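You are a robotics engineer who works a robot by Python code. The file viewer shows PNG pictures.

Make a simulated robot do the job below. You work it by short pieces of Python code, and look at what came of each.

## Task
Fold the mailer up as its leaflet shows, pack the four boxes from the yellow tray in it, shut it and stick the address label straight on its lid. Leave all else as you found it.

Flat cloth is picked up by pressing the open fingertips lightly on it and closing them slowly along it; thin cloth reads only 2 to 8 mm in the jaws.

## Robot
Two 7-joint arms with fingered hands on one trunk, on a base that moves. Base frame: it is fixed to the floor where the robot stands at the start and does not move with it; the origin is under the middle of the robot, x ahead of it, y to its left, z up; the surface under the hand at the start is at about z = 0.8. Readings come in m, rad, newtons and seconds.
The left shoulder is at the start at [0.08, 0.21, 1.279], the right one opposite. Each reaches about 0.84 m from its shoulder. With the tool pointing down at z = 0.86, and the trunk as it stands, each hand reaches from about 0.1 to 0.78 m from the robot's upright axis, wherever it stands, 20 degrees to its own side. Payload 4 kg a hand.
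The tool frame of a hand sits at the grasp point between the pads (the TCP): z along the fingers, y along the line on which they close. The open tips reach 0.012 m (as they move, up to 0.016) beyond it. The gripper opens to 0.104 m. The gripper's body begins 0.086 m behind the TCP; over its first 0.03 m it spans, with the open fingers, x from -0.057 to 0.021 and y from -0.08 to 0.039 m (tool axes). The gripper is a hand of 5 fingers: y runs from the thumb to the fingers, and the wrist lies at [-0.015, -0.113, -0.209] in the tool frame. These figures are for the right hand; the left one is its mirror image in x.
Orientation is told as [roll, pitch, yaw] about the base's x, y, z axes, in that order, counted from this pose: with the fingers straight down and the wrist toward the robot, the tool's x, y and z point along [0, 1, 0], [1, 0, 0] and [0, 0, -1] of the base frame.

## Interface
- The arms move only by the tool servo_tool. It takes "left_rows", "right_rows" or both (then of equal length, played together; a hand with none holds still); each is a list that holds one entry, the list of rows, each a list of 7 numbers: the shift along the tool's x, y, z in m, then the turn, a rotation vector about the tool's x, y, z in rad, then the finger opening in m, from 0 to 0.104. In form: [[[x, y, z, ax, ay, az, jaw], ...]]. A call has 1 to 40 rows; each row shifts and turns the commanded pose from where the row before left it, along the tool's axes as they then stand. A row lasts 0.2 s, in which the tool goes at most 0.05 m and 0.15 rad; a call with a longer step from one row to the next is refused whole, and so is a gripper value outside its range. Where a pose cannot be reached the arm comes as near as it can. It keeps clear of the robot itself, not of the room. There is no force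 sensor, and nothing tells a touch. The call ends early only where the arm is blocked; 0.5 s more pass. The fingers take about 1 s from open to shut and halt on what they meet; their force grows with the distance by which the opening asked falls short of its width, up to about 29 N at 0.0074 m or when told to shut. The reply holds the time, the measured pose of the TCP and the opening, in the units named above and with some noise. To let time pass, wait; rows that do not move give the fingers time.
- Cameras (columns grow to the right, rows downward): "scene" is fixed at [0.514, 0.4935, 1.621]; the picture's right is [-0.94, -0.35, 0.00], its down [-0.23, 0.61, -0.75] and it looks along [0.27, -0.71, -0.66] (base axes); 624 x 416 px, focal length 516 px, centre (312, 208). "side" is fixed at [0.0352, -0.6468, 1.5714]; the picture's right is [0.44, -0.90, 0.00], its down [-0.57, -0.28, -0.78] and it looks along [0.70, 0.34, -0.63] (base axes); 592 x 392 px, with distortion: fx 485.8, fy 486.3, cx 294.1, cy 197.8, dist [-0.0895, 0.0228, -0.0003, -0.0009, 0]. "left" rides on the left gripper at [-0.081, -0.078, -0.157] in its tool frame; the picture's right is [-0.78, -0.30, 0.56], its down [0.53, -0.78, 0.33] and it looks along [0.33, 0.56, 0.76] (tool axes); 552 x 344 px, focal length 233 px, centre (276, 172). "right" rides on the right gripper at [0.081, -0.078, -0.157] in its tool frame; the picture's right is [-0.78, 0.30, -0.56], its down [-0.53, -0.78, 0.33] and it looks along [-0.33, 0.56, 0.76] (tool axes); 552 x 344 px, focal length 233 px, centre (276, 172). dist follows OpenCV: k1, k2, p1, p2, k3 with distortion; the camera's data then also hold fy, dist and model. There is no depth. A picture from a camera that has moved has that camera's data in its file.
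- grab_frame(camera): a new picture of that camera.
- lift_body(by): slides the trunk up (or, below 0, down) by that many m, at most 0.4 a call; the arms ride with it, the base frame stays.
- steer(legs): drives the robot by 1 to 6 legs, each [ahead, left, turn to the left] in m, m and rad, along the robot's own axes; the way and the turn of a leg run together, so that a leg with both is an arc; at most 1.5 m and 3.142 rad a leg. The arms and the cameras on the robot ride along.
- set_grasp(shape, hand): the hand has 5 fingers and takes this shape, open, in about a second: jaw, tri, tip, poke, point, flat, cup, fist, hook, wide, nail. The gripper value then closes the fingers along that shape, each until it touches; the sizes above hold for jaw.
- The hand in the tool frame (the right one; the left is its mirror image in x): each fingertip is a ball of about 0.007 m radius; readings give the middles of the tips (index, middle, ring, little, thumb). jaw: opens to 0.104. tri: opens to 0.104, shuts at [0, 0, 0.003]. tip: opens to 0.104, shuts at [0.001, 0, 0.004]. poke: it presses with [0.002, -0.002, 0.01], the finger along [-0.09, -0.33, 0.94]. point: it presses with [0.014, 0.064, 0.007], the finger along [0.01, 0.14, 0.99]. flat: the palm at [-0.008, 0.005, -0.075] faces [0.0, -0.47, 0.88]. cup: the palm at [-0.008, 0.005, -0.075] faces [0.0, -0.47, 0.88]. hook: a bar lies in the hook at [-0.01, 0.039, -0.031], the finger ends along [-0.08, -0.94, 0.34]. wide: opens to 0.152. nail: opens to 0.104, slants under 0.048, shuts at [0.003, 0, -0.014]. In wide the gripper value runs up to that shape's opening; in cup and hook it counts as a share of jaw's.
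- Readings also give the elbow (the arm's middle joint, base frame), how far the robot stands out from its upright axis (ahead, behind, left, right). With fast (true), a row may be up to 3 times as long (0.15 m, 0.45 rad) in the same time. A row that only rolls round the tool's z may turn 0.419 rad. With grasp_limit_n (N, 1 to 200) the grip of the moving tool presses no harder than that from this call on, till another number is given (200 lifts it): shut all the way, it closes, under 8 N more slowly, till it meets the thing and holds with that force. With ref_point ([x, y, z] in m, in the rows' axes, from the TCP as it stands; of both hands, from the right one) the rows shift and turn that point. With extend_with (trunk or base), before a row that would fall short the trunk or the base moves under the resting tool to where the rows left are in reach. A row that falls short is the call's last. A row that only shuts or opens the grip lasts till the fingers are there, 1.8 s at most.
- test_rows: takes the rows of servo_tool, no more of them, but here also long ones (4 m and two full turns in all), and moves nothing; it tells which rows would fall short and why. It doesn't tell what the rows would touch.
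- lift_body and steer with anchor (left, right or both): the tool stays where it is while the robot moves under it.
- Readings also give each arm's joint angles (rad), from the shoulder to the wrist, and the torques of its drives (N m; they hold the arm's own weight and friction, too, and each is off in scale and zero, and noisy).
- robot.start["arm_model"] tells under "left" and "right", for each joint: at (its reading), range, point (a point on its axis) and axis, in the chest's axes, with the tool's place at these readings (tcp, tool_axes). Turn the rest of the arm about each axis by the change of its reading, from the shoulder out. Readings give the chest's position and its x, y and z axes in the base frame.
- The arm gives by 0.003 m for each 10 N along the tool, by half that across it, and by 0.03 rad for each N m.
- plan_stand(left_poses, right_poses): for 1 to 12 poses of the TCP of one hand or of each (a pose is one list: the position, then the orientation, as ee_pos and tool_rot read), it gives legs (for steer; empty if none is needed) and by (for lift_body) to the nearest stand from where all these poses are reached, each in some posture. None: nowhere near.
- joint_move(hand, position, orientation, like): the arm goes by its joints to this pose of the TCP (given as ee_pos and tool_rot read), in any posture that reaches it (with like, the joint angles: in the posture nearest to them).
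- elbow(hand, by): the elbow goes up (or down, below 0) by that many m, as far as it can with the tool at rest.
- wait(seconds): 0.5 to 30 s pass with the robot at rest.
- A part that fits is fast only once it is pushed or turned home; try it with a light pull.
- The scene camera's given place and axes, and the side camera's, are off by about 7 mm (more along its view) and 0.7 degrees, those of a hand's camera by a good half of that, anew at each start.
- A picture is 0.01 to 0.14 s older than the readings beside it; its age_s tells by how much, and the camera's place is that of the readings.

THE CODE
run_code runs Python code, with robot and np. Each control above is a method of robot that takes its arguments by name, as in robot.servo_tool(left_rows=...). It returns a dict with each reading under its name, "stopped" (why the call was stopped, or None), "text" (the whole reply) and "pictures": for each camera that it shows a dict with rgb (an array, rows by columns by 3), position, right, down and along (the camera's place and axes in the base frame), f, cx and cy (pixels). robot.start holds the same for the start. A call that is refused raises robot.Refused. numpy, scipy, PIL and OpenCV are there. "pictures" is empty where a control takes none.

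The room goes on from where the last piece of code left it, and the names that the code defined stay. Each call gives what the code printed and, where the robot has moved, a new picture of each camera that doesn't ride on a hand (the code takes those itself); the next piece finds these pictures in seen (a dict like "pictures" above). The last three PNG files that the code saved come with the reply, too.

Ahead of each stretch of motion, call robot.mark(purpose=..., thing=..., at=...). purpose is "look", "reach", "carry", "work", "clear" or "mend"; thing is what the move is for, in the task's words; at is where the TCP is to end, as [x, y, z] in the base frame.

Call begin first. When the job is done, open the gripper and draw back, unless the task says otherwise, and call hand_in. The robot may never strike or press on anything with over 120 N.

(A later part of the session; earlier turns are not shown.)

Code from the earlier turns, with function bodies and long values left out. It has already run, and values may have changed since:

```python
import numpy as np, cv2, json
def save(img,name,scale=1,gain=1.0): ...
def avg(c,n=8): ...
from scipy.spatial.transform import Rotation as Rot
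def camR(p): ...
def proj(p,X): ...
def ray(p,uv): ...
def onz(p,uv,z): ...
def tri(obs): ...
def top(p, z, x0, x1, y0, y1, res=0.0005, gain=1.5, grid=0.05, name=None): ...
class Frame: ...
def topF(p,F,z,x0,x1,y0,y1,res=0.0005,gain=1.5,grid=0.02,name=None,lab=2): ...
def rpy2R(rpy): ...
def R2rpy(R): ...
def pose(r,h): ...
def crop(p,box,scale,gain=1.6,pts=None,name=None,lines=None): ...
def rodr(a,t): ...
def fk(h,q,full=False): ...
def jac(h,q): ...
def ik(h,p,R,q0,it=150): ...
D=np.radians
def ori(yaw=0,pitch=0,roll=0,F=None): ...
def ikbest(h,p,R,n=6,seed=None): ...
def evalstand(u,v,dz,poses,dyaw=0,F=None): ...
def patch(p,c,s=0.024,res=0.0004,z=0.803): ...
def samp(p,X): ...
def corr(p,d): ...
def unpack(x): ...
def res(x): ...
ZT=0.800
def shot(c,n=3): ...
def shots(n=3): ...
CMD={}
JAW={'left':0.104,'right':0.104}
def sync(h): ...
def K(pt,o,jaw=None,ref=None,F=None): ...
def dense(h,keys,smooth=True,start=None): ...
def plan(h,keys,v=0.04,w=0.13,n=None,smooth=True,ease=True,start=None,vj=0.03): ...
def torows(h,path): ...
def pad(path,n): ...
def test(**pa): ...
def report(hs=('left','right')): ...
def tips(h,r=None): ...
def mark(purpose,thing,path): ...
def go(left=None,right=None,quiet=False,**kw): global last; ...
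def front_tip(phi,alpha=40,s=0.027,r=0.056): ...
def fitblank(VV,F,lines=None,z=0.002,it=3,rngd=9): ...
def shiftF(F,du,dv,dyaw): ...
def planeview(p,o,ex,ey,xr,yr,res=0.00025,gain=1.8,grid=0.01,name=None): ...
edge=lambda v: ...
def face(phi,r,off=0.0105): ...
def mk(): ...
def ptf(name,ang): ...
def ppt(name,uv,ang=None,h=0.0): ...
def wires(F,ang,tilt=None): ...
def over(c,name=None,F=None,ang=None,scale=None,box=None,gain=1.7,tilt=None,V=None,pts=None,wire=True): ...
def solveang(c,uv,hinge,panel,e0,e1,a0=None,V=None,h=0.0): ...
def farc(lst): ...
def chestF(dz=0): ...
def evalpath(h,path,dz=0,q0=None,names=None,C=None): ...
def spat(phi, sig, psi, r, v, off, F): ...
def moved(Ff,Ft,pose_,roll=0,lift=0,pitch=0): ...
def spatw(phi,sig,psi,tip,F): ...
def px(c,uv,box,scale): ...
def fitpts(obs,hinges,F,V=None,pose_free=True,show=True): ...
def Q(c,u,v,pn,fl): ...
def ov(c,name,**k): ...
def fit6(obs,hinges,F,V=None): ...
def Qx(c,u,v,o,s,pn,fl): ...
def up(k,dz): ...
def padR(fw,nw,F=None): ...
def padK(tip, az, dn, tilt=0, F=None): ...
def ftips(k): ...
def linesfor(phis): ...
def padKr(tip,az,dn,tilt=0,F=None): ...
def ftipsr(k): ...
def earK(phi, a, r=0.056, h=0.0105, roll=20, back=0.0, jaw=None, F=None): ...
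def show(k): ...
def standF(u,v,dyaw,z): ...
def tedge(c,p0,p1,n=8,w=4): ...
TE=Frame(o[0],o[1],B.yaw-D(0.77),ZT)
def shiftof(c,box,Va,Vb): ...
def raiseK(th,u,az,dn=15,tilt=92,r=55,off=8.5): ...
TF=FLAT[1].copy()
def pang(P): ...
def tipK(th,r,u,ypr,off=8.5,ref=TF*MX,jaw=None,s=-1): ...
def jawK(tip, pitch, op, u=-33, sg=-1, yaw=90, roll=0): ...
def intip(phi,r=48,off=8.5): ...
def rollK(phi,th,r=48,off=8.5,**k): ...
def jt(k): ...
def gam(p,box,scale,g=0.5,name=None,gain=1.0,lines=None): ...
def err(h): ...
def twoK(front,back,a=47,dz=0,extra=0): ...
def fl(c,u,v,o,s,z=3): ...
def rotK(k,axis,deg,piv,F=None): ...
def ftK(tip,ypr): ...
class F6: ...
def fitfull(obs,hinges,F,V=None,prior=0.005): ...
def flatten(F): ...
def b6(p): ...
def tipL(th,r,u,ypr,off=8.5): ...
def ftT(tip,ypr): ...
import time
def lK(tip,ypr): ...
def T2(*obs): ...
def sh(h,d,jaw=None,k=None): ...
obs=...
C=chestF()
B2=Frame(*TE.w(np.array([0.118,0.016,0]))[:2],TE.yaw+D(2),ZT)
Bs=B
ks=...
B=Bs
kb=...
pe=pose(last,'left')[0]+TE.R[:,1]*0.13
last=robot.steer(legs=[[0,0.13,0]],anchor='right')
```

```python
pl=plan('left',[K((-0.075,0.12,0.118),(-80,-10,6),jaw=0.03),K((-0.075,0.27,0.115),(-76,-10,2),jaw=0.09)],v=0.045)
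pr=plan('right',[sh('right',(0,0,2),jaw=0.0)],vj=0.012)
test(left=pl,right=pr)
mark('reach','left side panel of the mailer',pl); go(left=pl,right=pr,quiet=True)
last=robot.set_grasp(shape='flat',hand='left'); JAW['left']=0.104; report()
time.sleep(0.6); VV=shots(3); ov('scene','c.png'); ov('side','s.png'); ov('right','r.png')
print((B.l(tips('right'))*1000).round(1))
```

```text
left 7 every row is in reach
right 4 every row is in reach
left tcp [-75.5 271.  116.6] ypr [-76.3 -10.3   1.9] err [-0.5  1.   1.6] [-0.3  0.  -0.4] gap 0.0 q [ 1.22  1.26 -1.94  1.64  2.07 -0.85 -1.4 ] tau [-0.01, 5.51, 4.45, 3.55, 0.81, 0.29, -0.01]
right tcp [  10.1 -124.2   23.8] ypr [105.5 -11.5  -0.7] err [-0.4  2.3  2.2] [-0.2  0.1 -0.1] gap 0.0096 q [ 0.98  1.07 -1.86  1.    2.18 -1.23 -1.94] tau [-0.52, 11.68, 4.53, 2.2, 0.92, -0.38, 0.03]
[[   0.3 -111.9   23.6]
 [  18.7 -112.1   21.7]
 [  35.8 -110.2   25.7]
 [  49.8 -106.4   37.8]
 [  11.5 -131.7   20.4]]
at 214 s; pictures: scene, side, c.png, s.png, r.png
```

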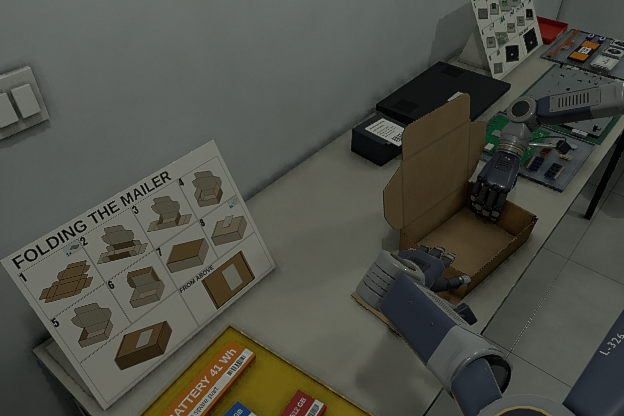

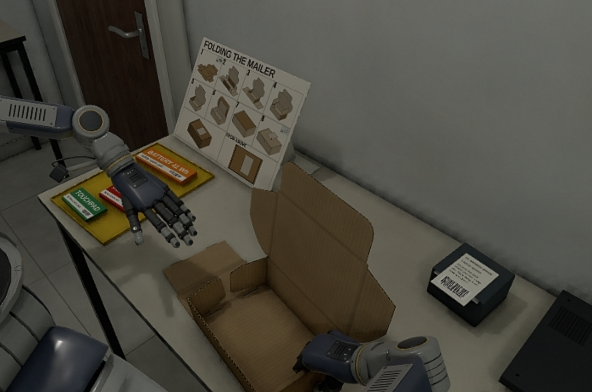

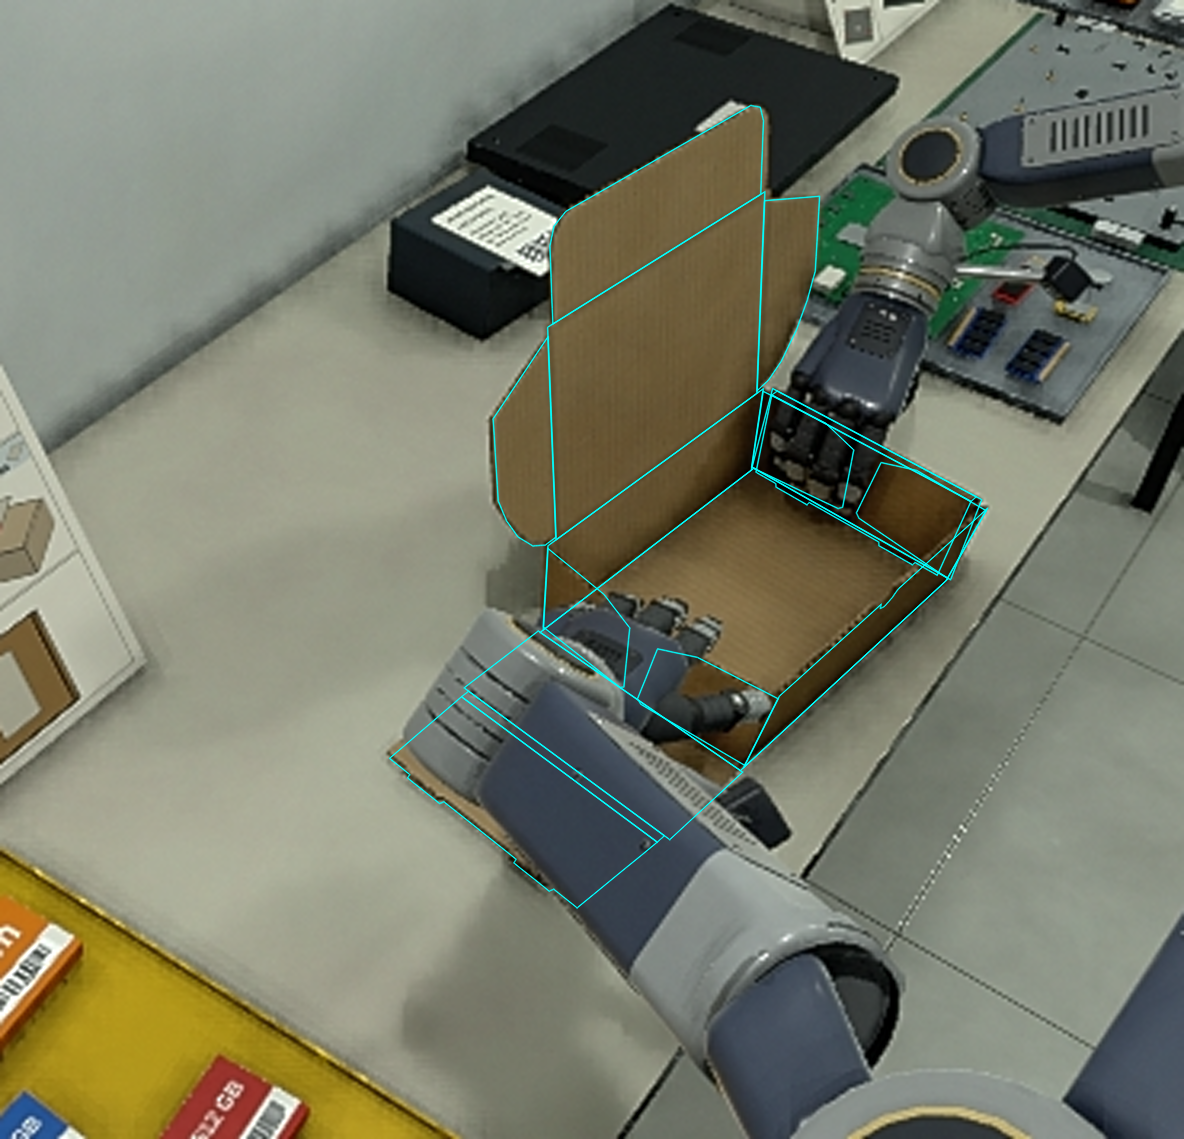

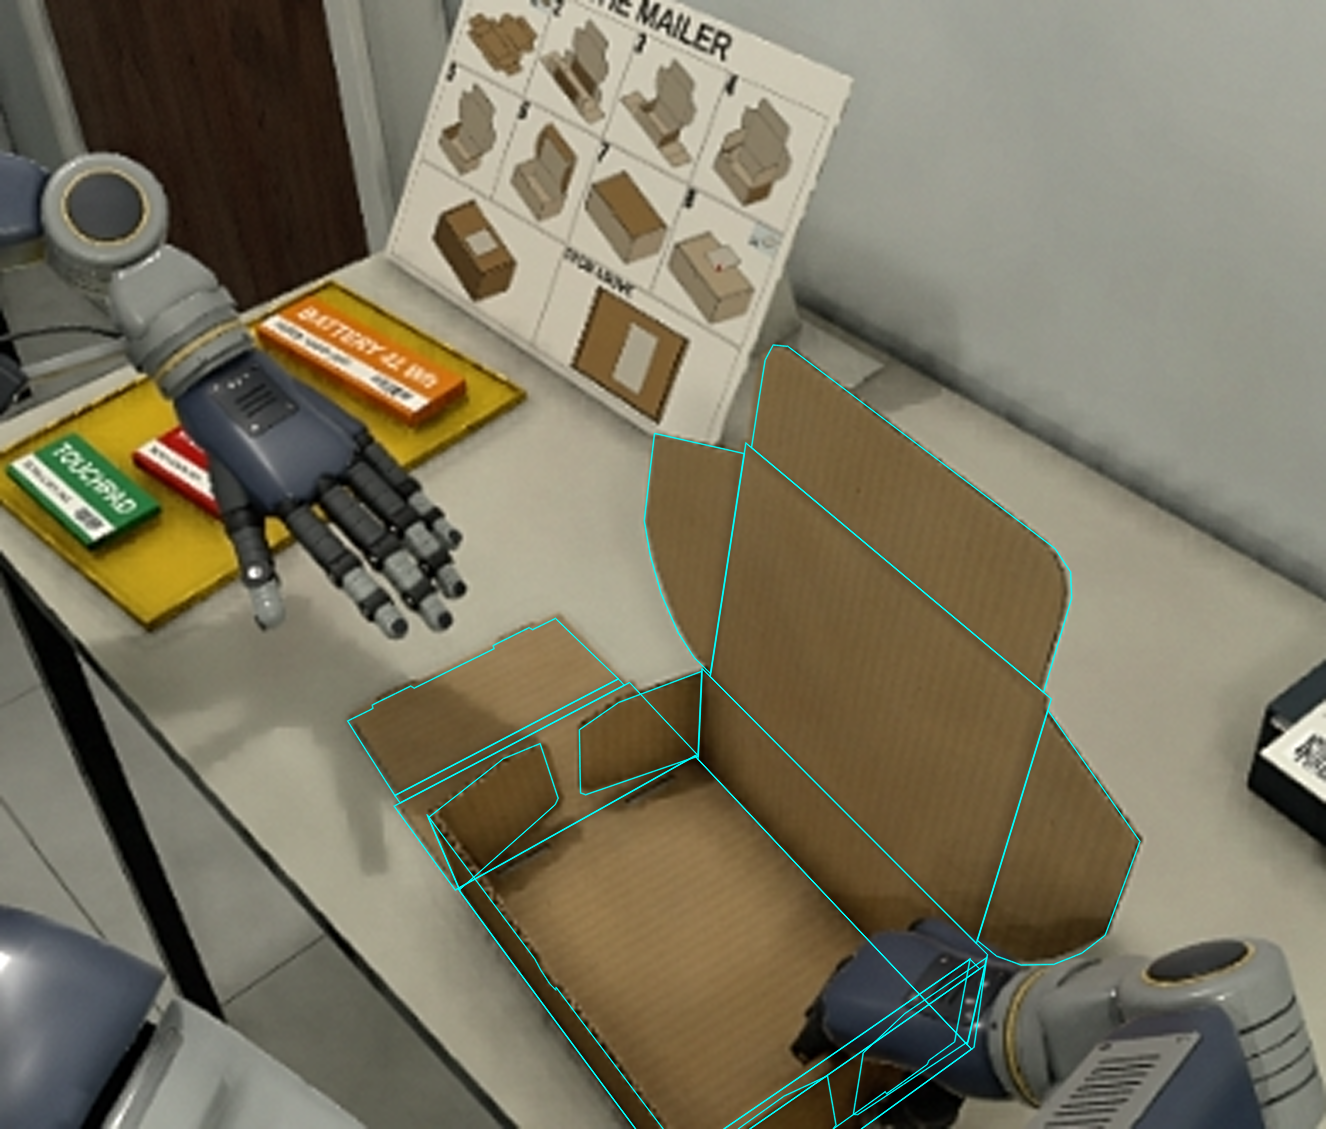

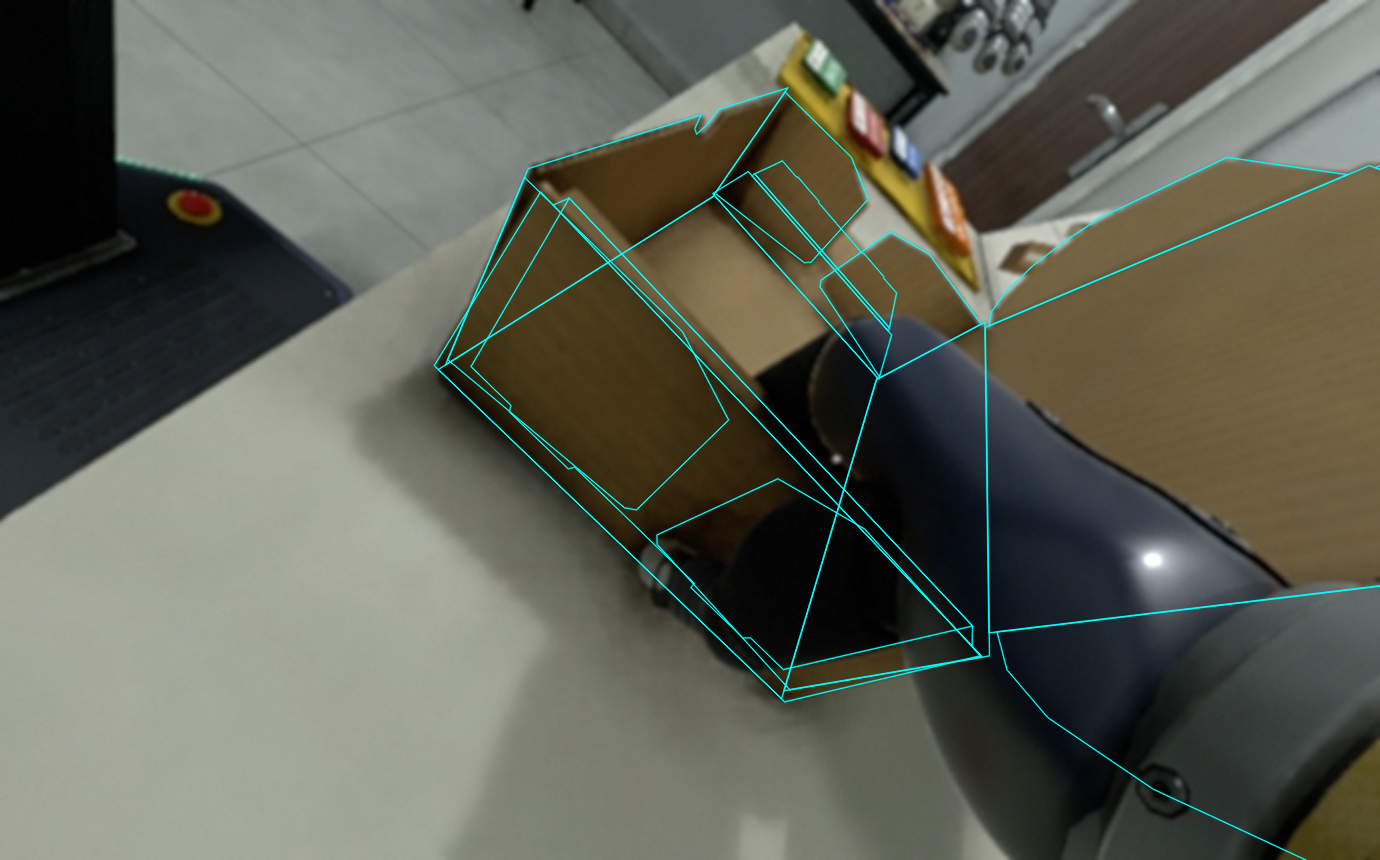

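```python
k0=(CMD['right'][0],CMD['right'][1],0.0)
def tiltR(tilt,yaw): return rotK(rotK(k0,(1,0,0),tilt,(10,-127,0)),(0,0,1),yaw,(10,-122,0))
pr=plan('right',[tiltR(5,2.5),tiltR(11,7)],w=0.04)
piv=B.w(np.array([0.010,-0.122,0])); o=piv+Rot.from_rotvec([0,0,D(7.2)]).as_matrix()@(B.o-piv)
Bprev=B; B=Frame(o[0],o[1],Bprev.yaw+D(7.2),ZT); print(TE.l(B.o))
pl=plan('left',[ftK((-52,262,120),(-82,-10,1)),ftK((-46,312,70),(-80,-10,0)),ftK((-45,315,24),(-80,-10,0))],v=0.035)
test(left=pl,right=pr)
evalpath('right',pr[-1:],q0=np.array(last['right_joint angles']))
```

```text
[0.11446052 0.01409575 0.        ]
left 8 every row is in reach
right 7 every row is in reach
0     err 0.000 0.00 marg 0.34 j6 [ 0.84  0.83 -1.23  0.67  1.78 -1.67 -2.16] elb [ 0.21 -0.38 -0.21] wr [ 0.49 -0.41 -0.31] wr_h 0.173
at 214 s; pictures: scene, side
```

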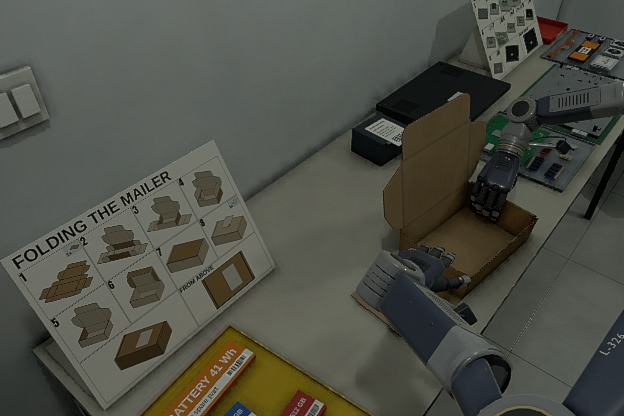

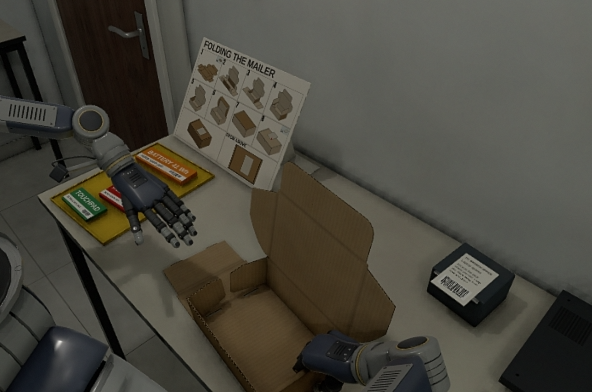

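```python
mark('reach','left side panel of the mailer',pl); go(left=pl,right=pr)
time.sleep(0.6); VV=shots(3); ov('scene','c.png'); ov('side','s.png'); ov('left','l.png')
print((B.l(tips('left'))*1000).round(1))
```

```text
t 215.9 chest z 1.2794
left tcp [-73.2 411.5 -13.2] ypr [-80.3 -10.2   0.1] err [-0.8 -1.7  1. ] [-0.2 -0.1 -0.3] gap 0.0 q [ 1.45  1.03 -2.04  1.18  2.14 -1.08 -1.95] tau [0.49, 6.28, 3.24, 4.43, 0.79, -0.47, 0.05]
right tcp [  11.6 -129.3   22.2] ypr [106.  -22.2  -3.8] err [1.2 1.3 0.9] [-0.   0.1 -0.3] gap 0.009 q [ 0.87  1.01 -1.74  0.71  2.28 -1.5  -2.22] tau [-0.47, 12.74, 3.77, 2.19, 1.13, -0.72, 0.04]
[[ -69.9  319.7   28.7]
 [ -45.5  313.5   24.9]
 [ -24.9  326.1   28.1]
 [  -8.5  355.6   31.3]
 [-104.2  358.6   43.5]]
at 216 s; pictures: scene, side, c.png, s.png, l.png
```

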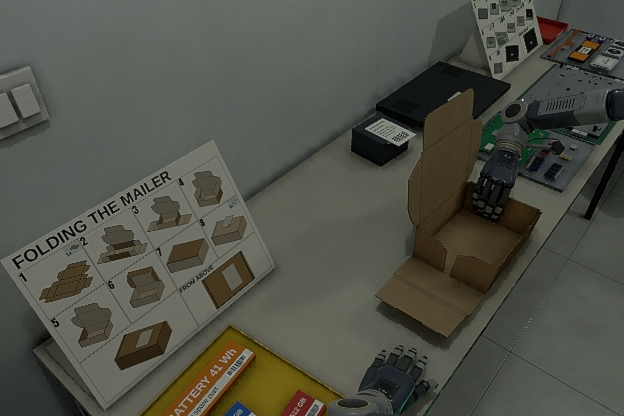

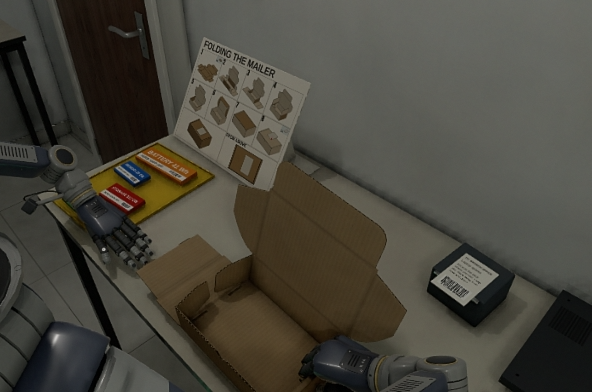

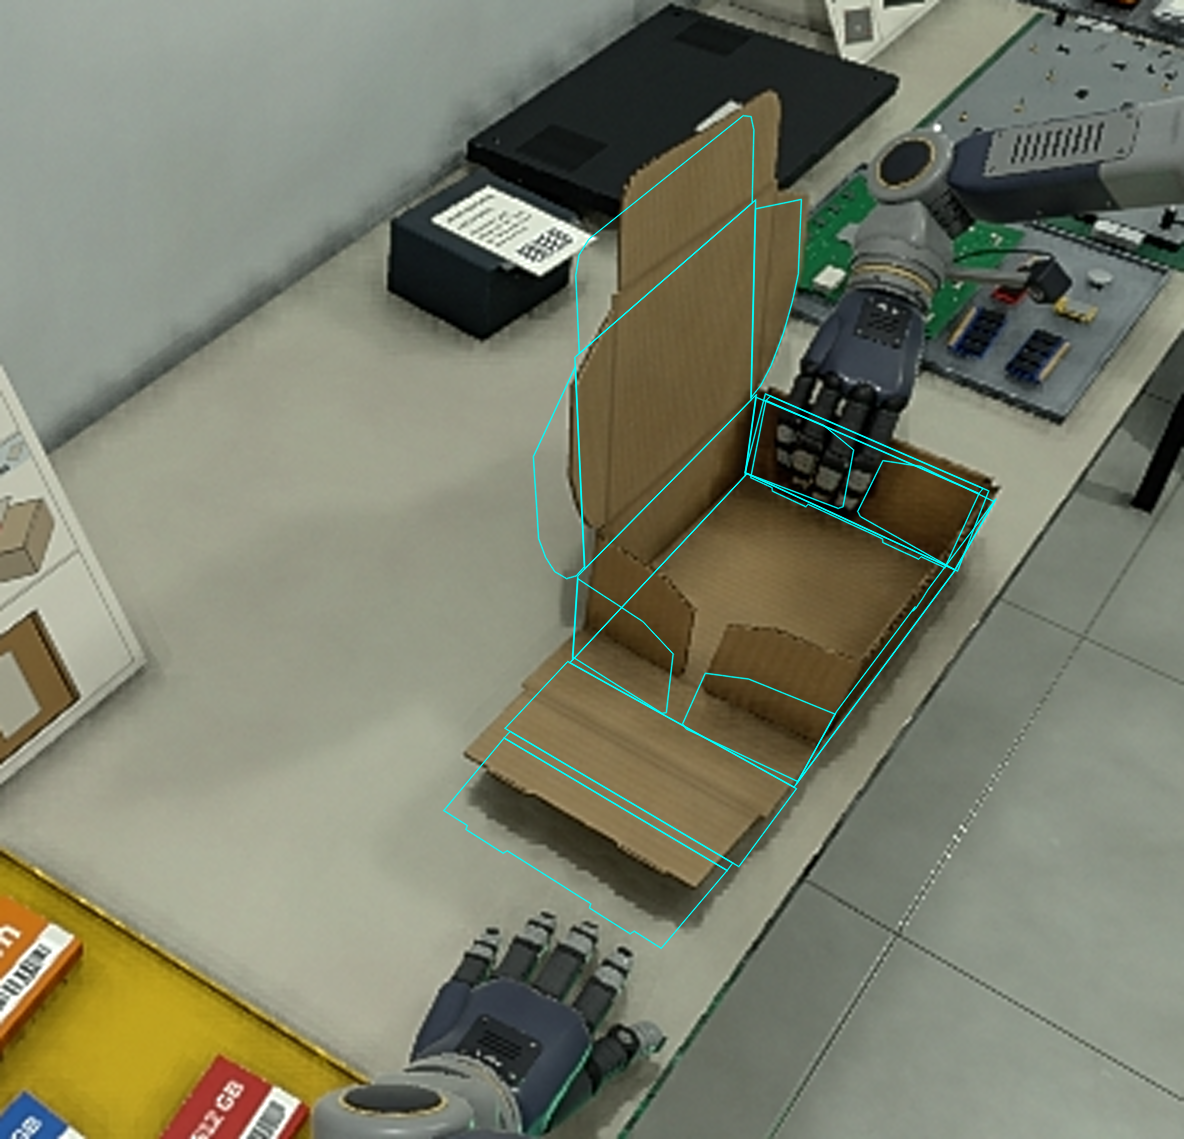

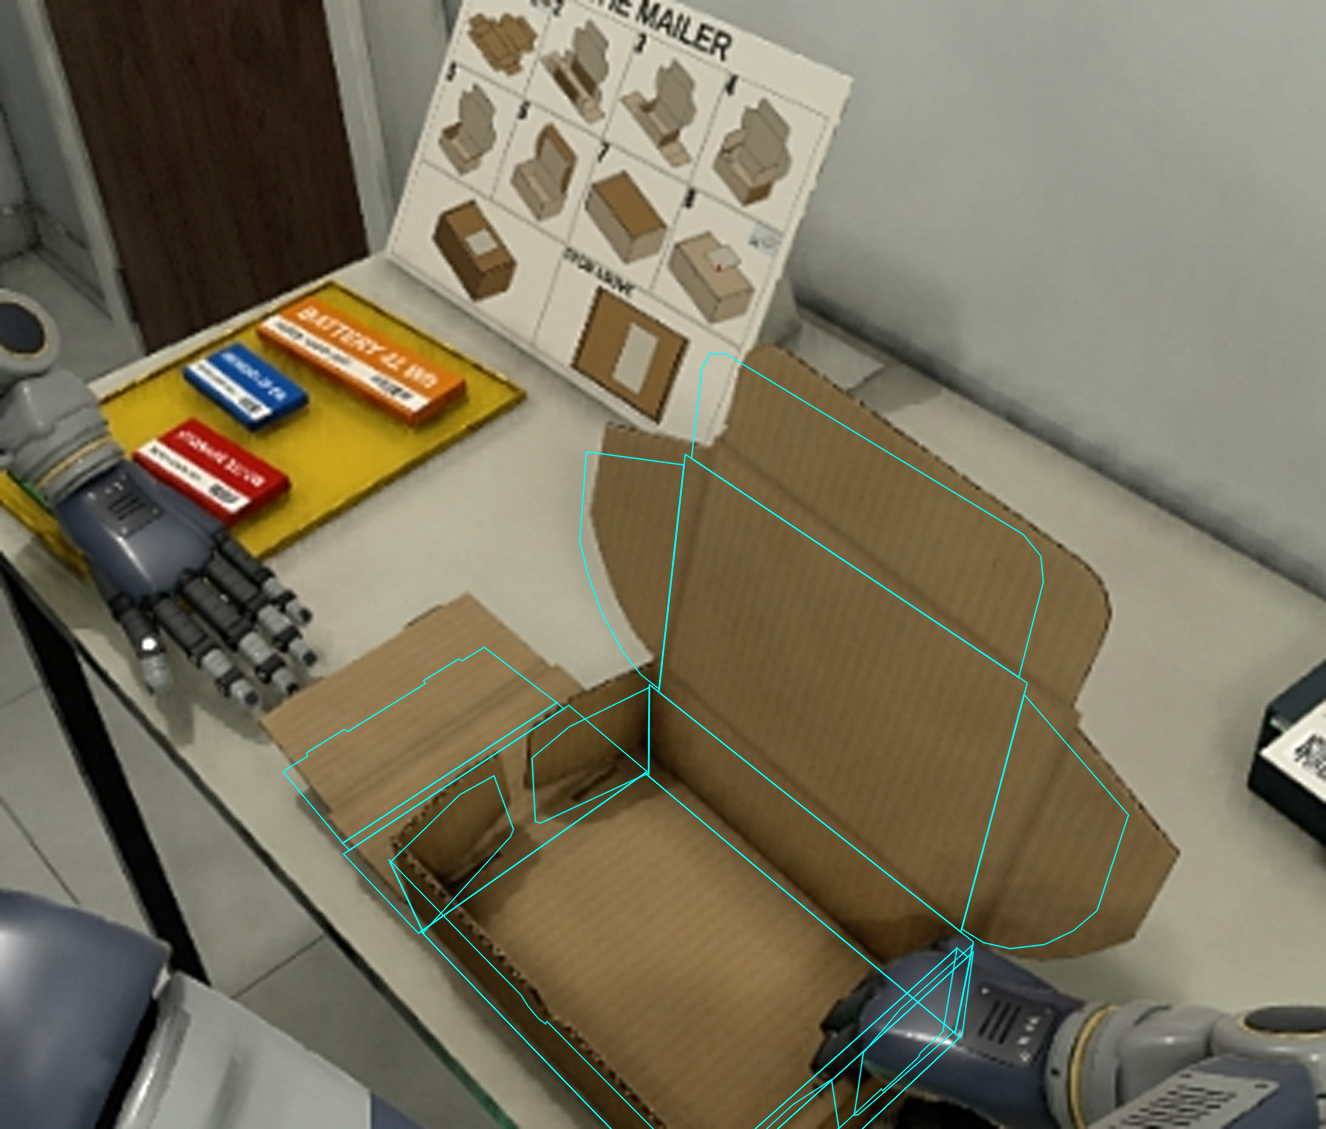

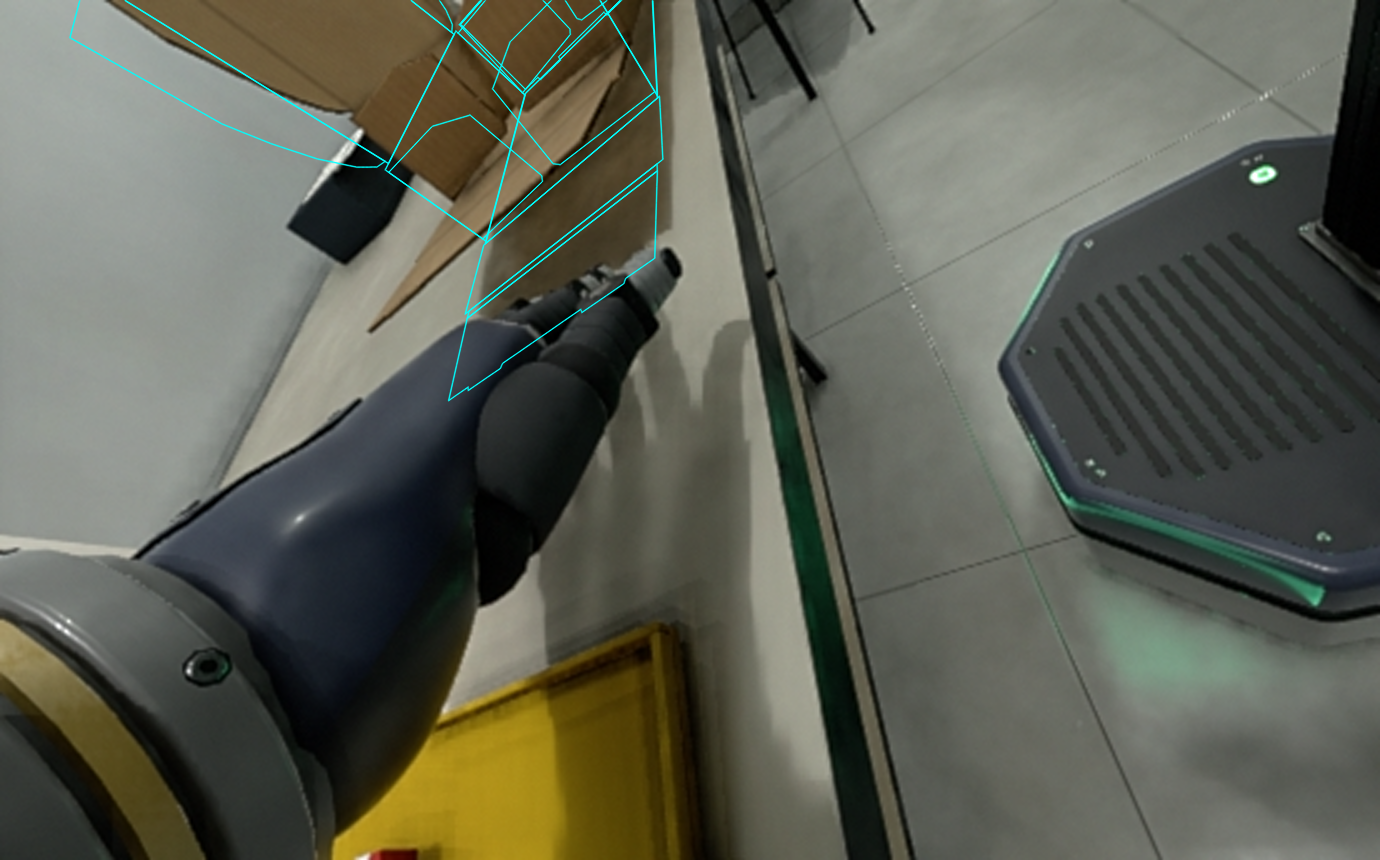

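```python
pl=plan('left',[ftK((-44,285,17),(-81,-10,0)),ftK((-42,250,15),(-82,-10,0))],v=0.03)
kk=lambda t: rotK(rotK(k0,(1,0,0),t,(10,-127,0),F=Bprev),(0,0,1),7,(10,-122,0),F=Bprev)
pr=[(CMD['right'][0],CMD['right'][1],0.0)]*2+plan('right',[kk(5),kk(0)],w=0.05)
test(left=pl,right=pr)
mark('work','left side panel of the mailer',pl); go(left=pl,right=pr)
time.sleep(0.6); VV=shots(3); ov('scene','c.png'); ov('side','s.png'); ov('left','l.png')
print((B.l(tips('left'))*1000).round(1))
```

```text
left 4 every row is in reach
right 7 every row is in reach
t 217.8 chest z 1.2796
left tcp [-65.2 348.4 -22.8] ypr [-82.1 -10.1  -0.3] err [ 0.8 -0.7  0.4] [-0.2  0.3 -0.1] gap 0.0 q [ 1.37  0.99 -2.08  1.26  2.08 -0.95 -1.84] tau [-0.02, 5.43, 3.56, 5.61, 0.92, -0.41, 0.0]
right tcp [  10.2 -124.6   24.8] ypr [105.2 -11.7  -0.5] err [-0.3  1.9  3.2] [-0.   0.3 -0.2] gap 0.009 q [ 0.9   1.08 -1.84  0.92  2.18 -1.33 -2.02] tau [-0.58, 11.73, 4.2, 1.58, 0.82, -0.43, 0.01]
[[-64.6 256.5  19. ]
 [-40.  249.8  15.2]
 [-19.4 261.5  18.2]
 [ -1.2 290.5  21.8]
 [-97.5 296.5  34. ]]
at 218 s; pictures: scene, side, c.png, s.png, l.png
```

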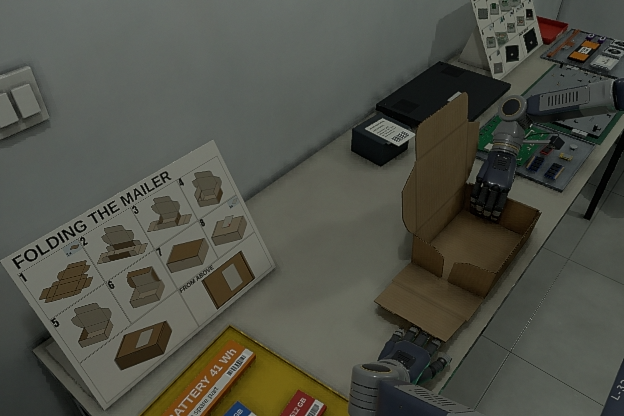

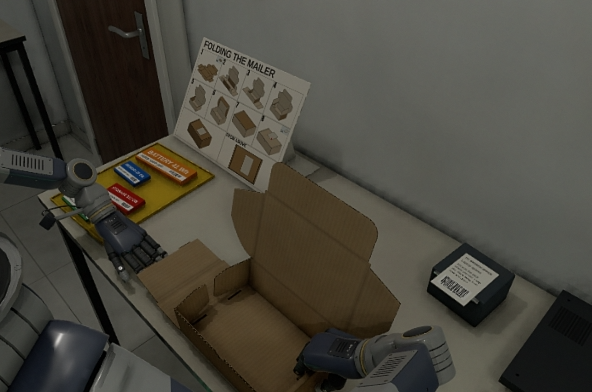

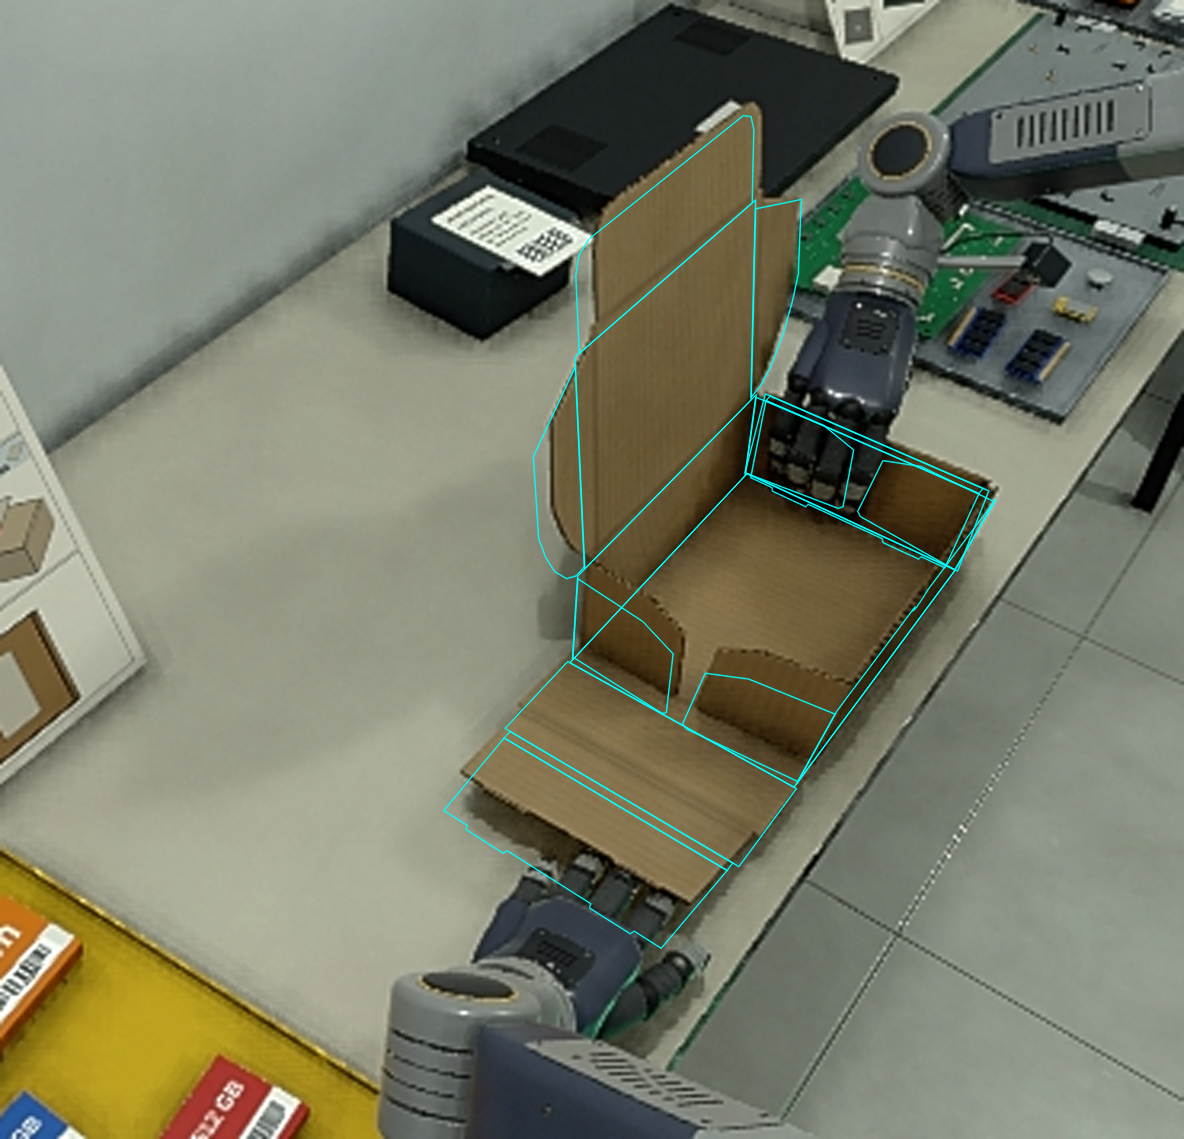

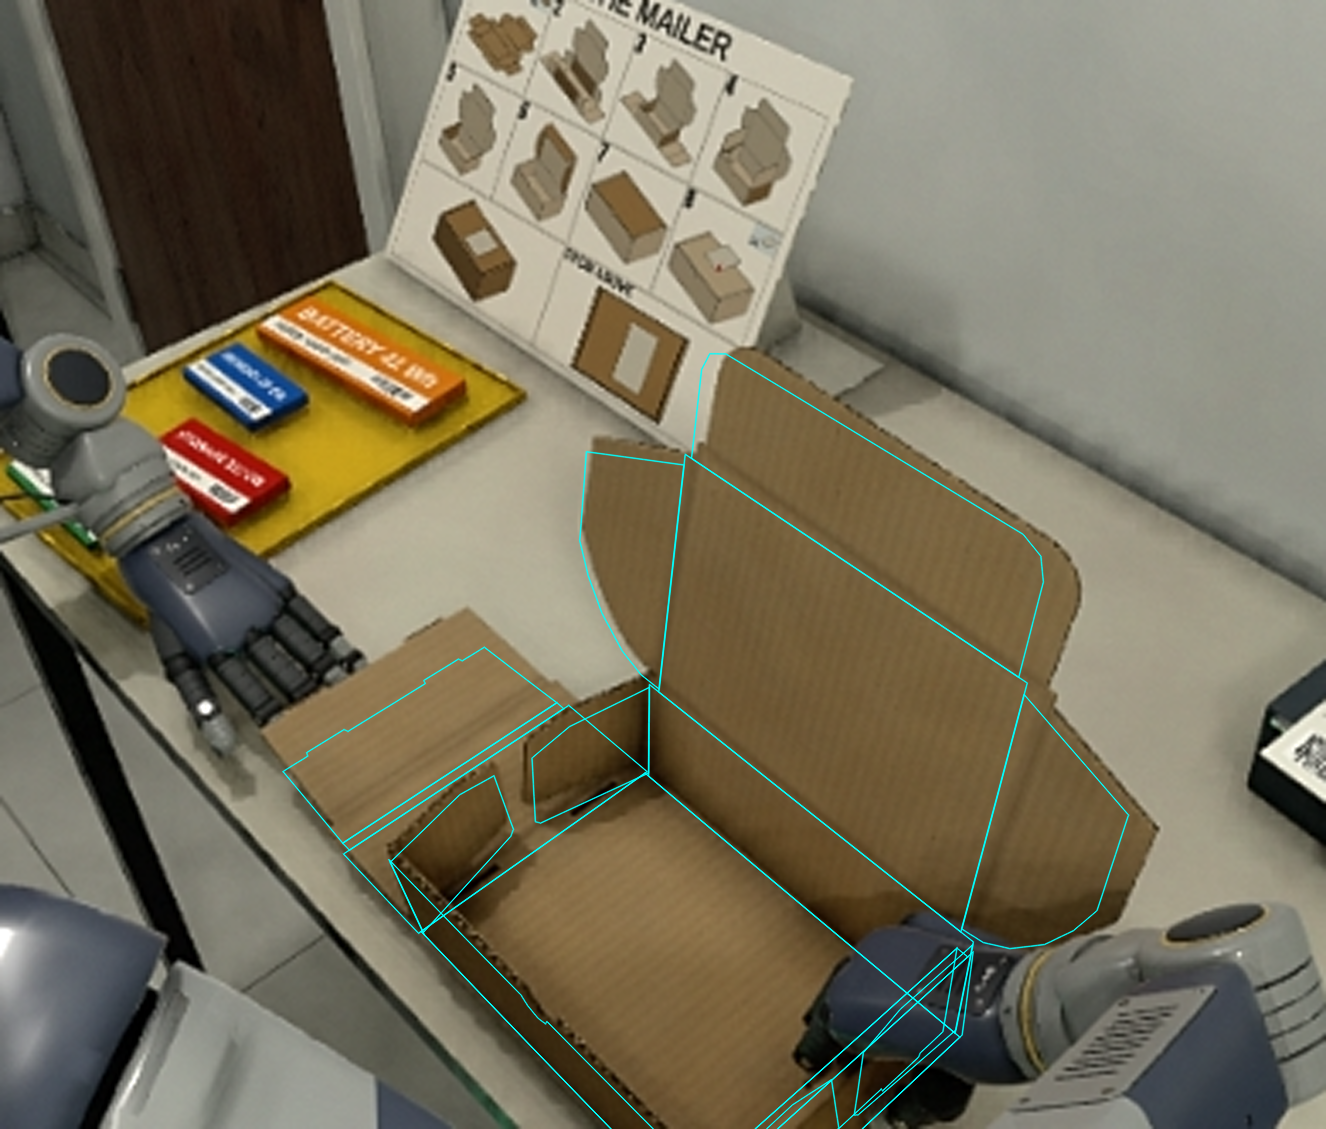

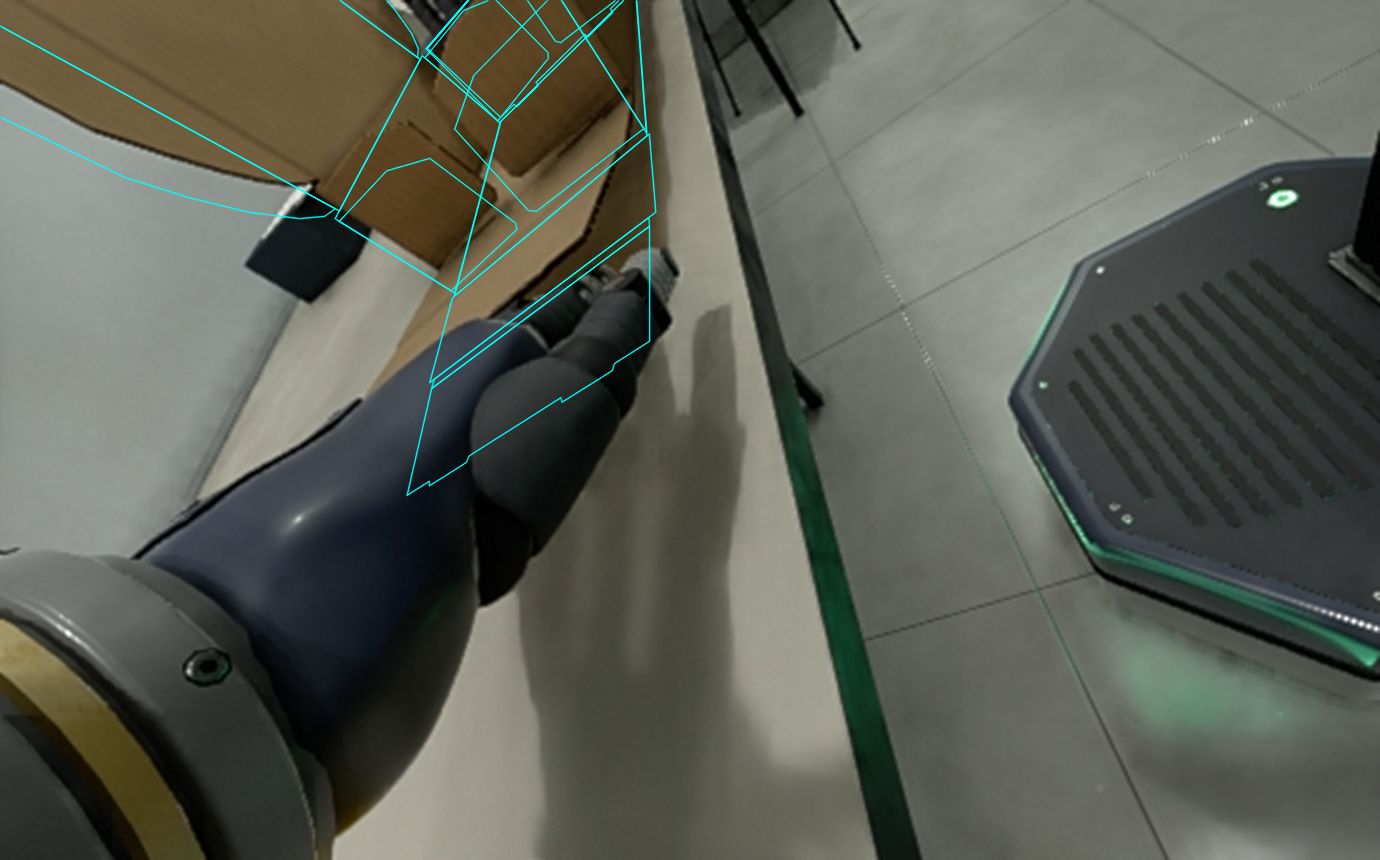

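```python
c=CMD['right']
p0=[(c[0],c[1],0.03),(c[0],c[1],0.042),(c[0],c[1],0.042)]
p1=plan('right',[K((0.008,-0.127,0.06),(103,-11,0),jaw=0.042),K((0.002,-0.122,0.102),(99,-10,0),jaw=0.042),K((-0.012,-0.075,0.106),(94,-10,0),jaw=0.025),K((-0.022,-0.012,0.062),(90,-10,0),jaw=0.0),K((-0.022,0.0,0.03),(90,-10,0),jaw=0.0)],v=0.03,start=p0[-1])
p2=plan('right',[K((-0.022,0.0,0.007),(90,-10,0),jaw=0.0)],v=0.008,start=p1[-1])
pr=p0+p1+p2; test(right=pr)
mark('reach','floor of the mailer',pr); go(right=pr,grasp_limit_n=200)
time.sleep(0.6); VV=shots(3); ov('scene','c.png'); ov('side','s.png'); ov('right','r.png')
print((B.l(tips('left'))*1000).round(1))
```

```text
right 17 every row is in reach
t 222.9 chest z 1.2789
left tcp [-65.5 349.8 -24.4] ypr [-81.9 -10.1  -0.3] err [ 0.5  0.8 -1.2] [-0.1  0.3  0. ] gap 0.0 q [ 1.37  0.99 -2.08  1.26  2.08 -0.95 -1.84] tau [-0.25, 4.97, 3.65, 4.9, 1.06, -0.62, -0.11]
right tcp [-22.2   2.7  13.2] ypr [ 89.9 -10.1   0. ] err [-0.2  2.7  6.2] [ 0.1 -0.  -0.1] gap 0.0 q [ 0.93  1.02 -2.    1.35  2.03 -0.78 -1.52] tau [-1.11, 8.43, 3.1, 1.28, -0.11, 0.49, -0.1]
[[-64.7 258.   17.4]
 [-39.9 251.2  12.8]
 [-19.6 263.1  16.5]
 [ -2.7 291.   22.6]
 [-97.7 297.8  32.4]]
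at 223 s; pictures: scene, side, c.png, s.png, r.png
```

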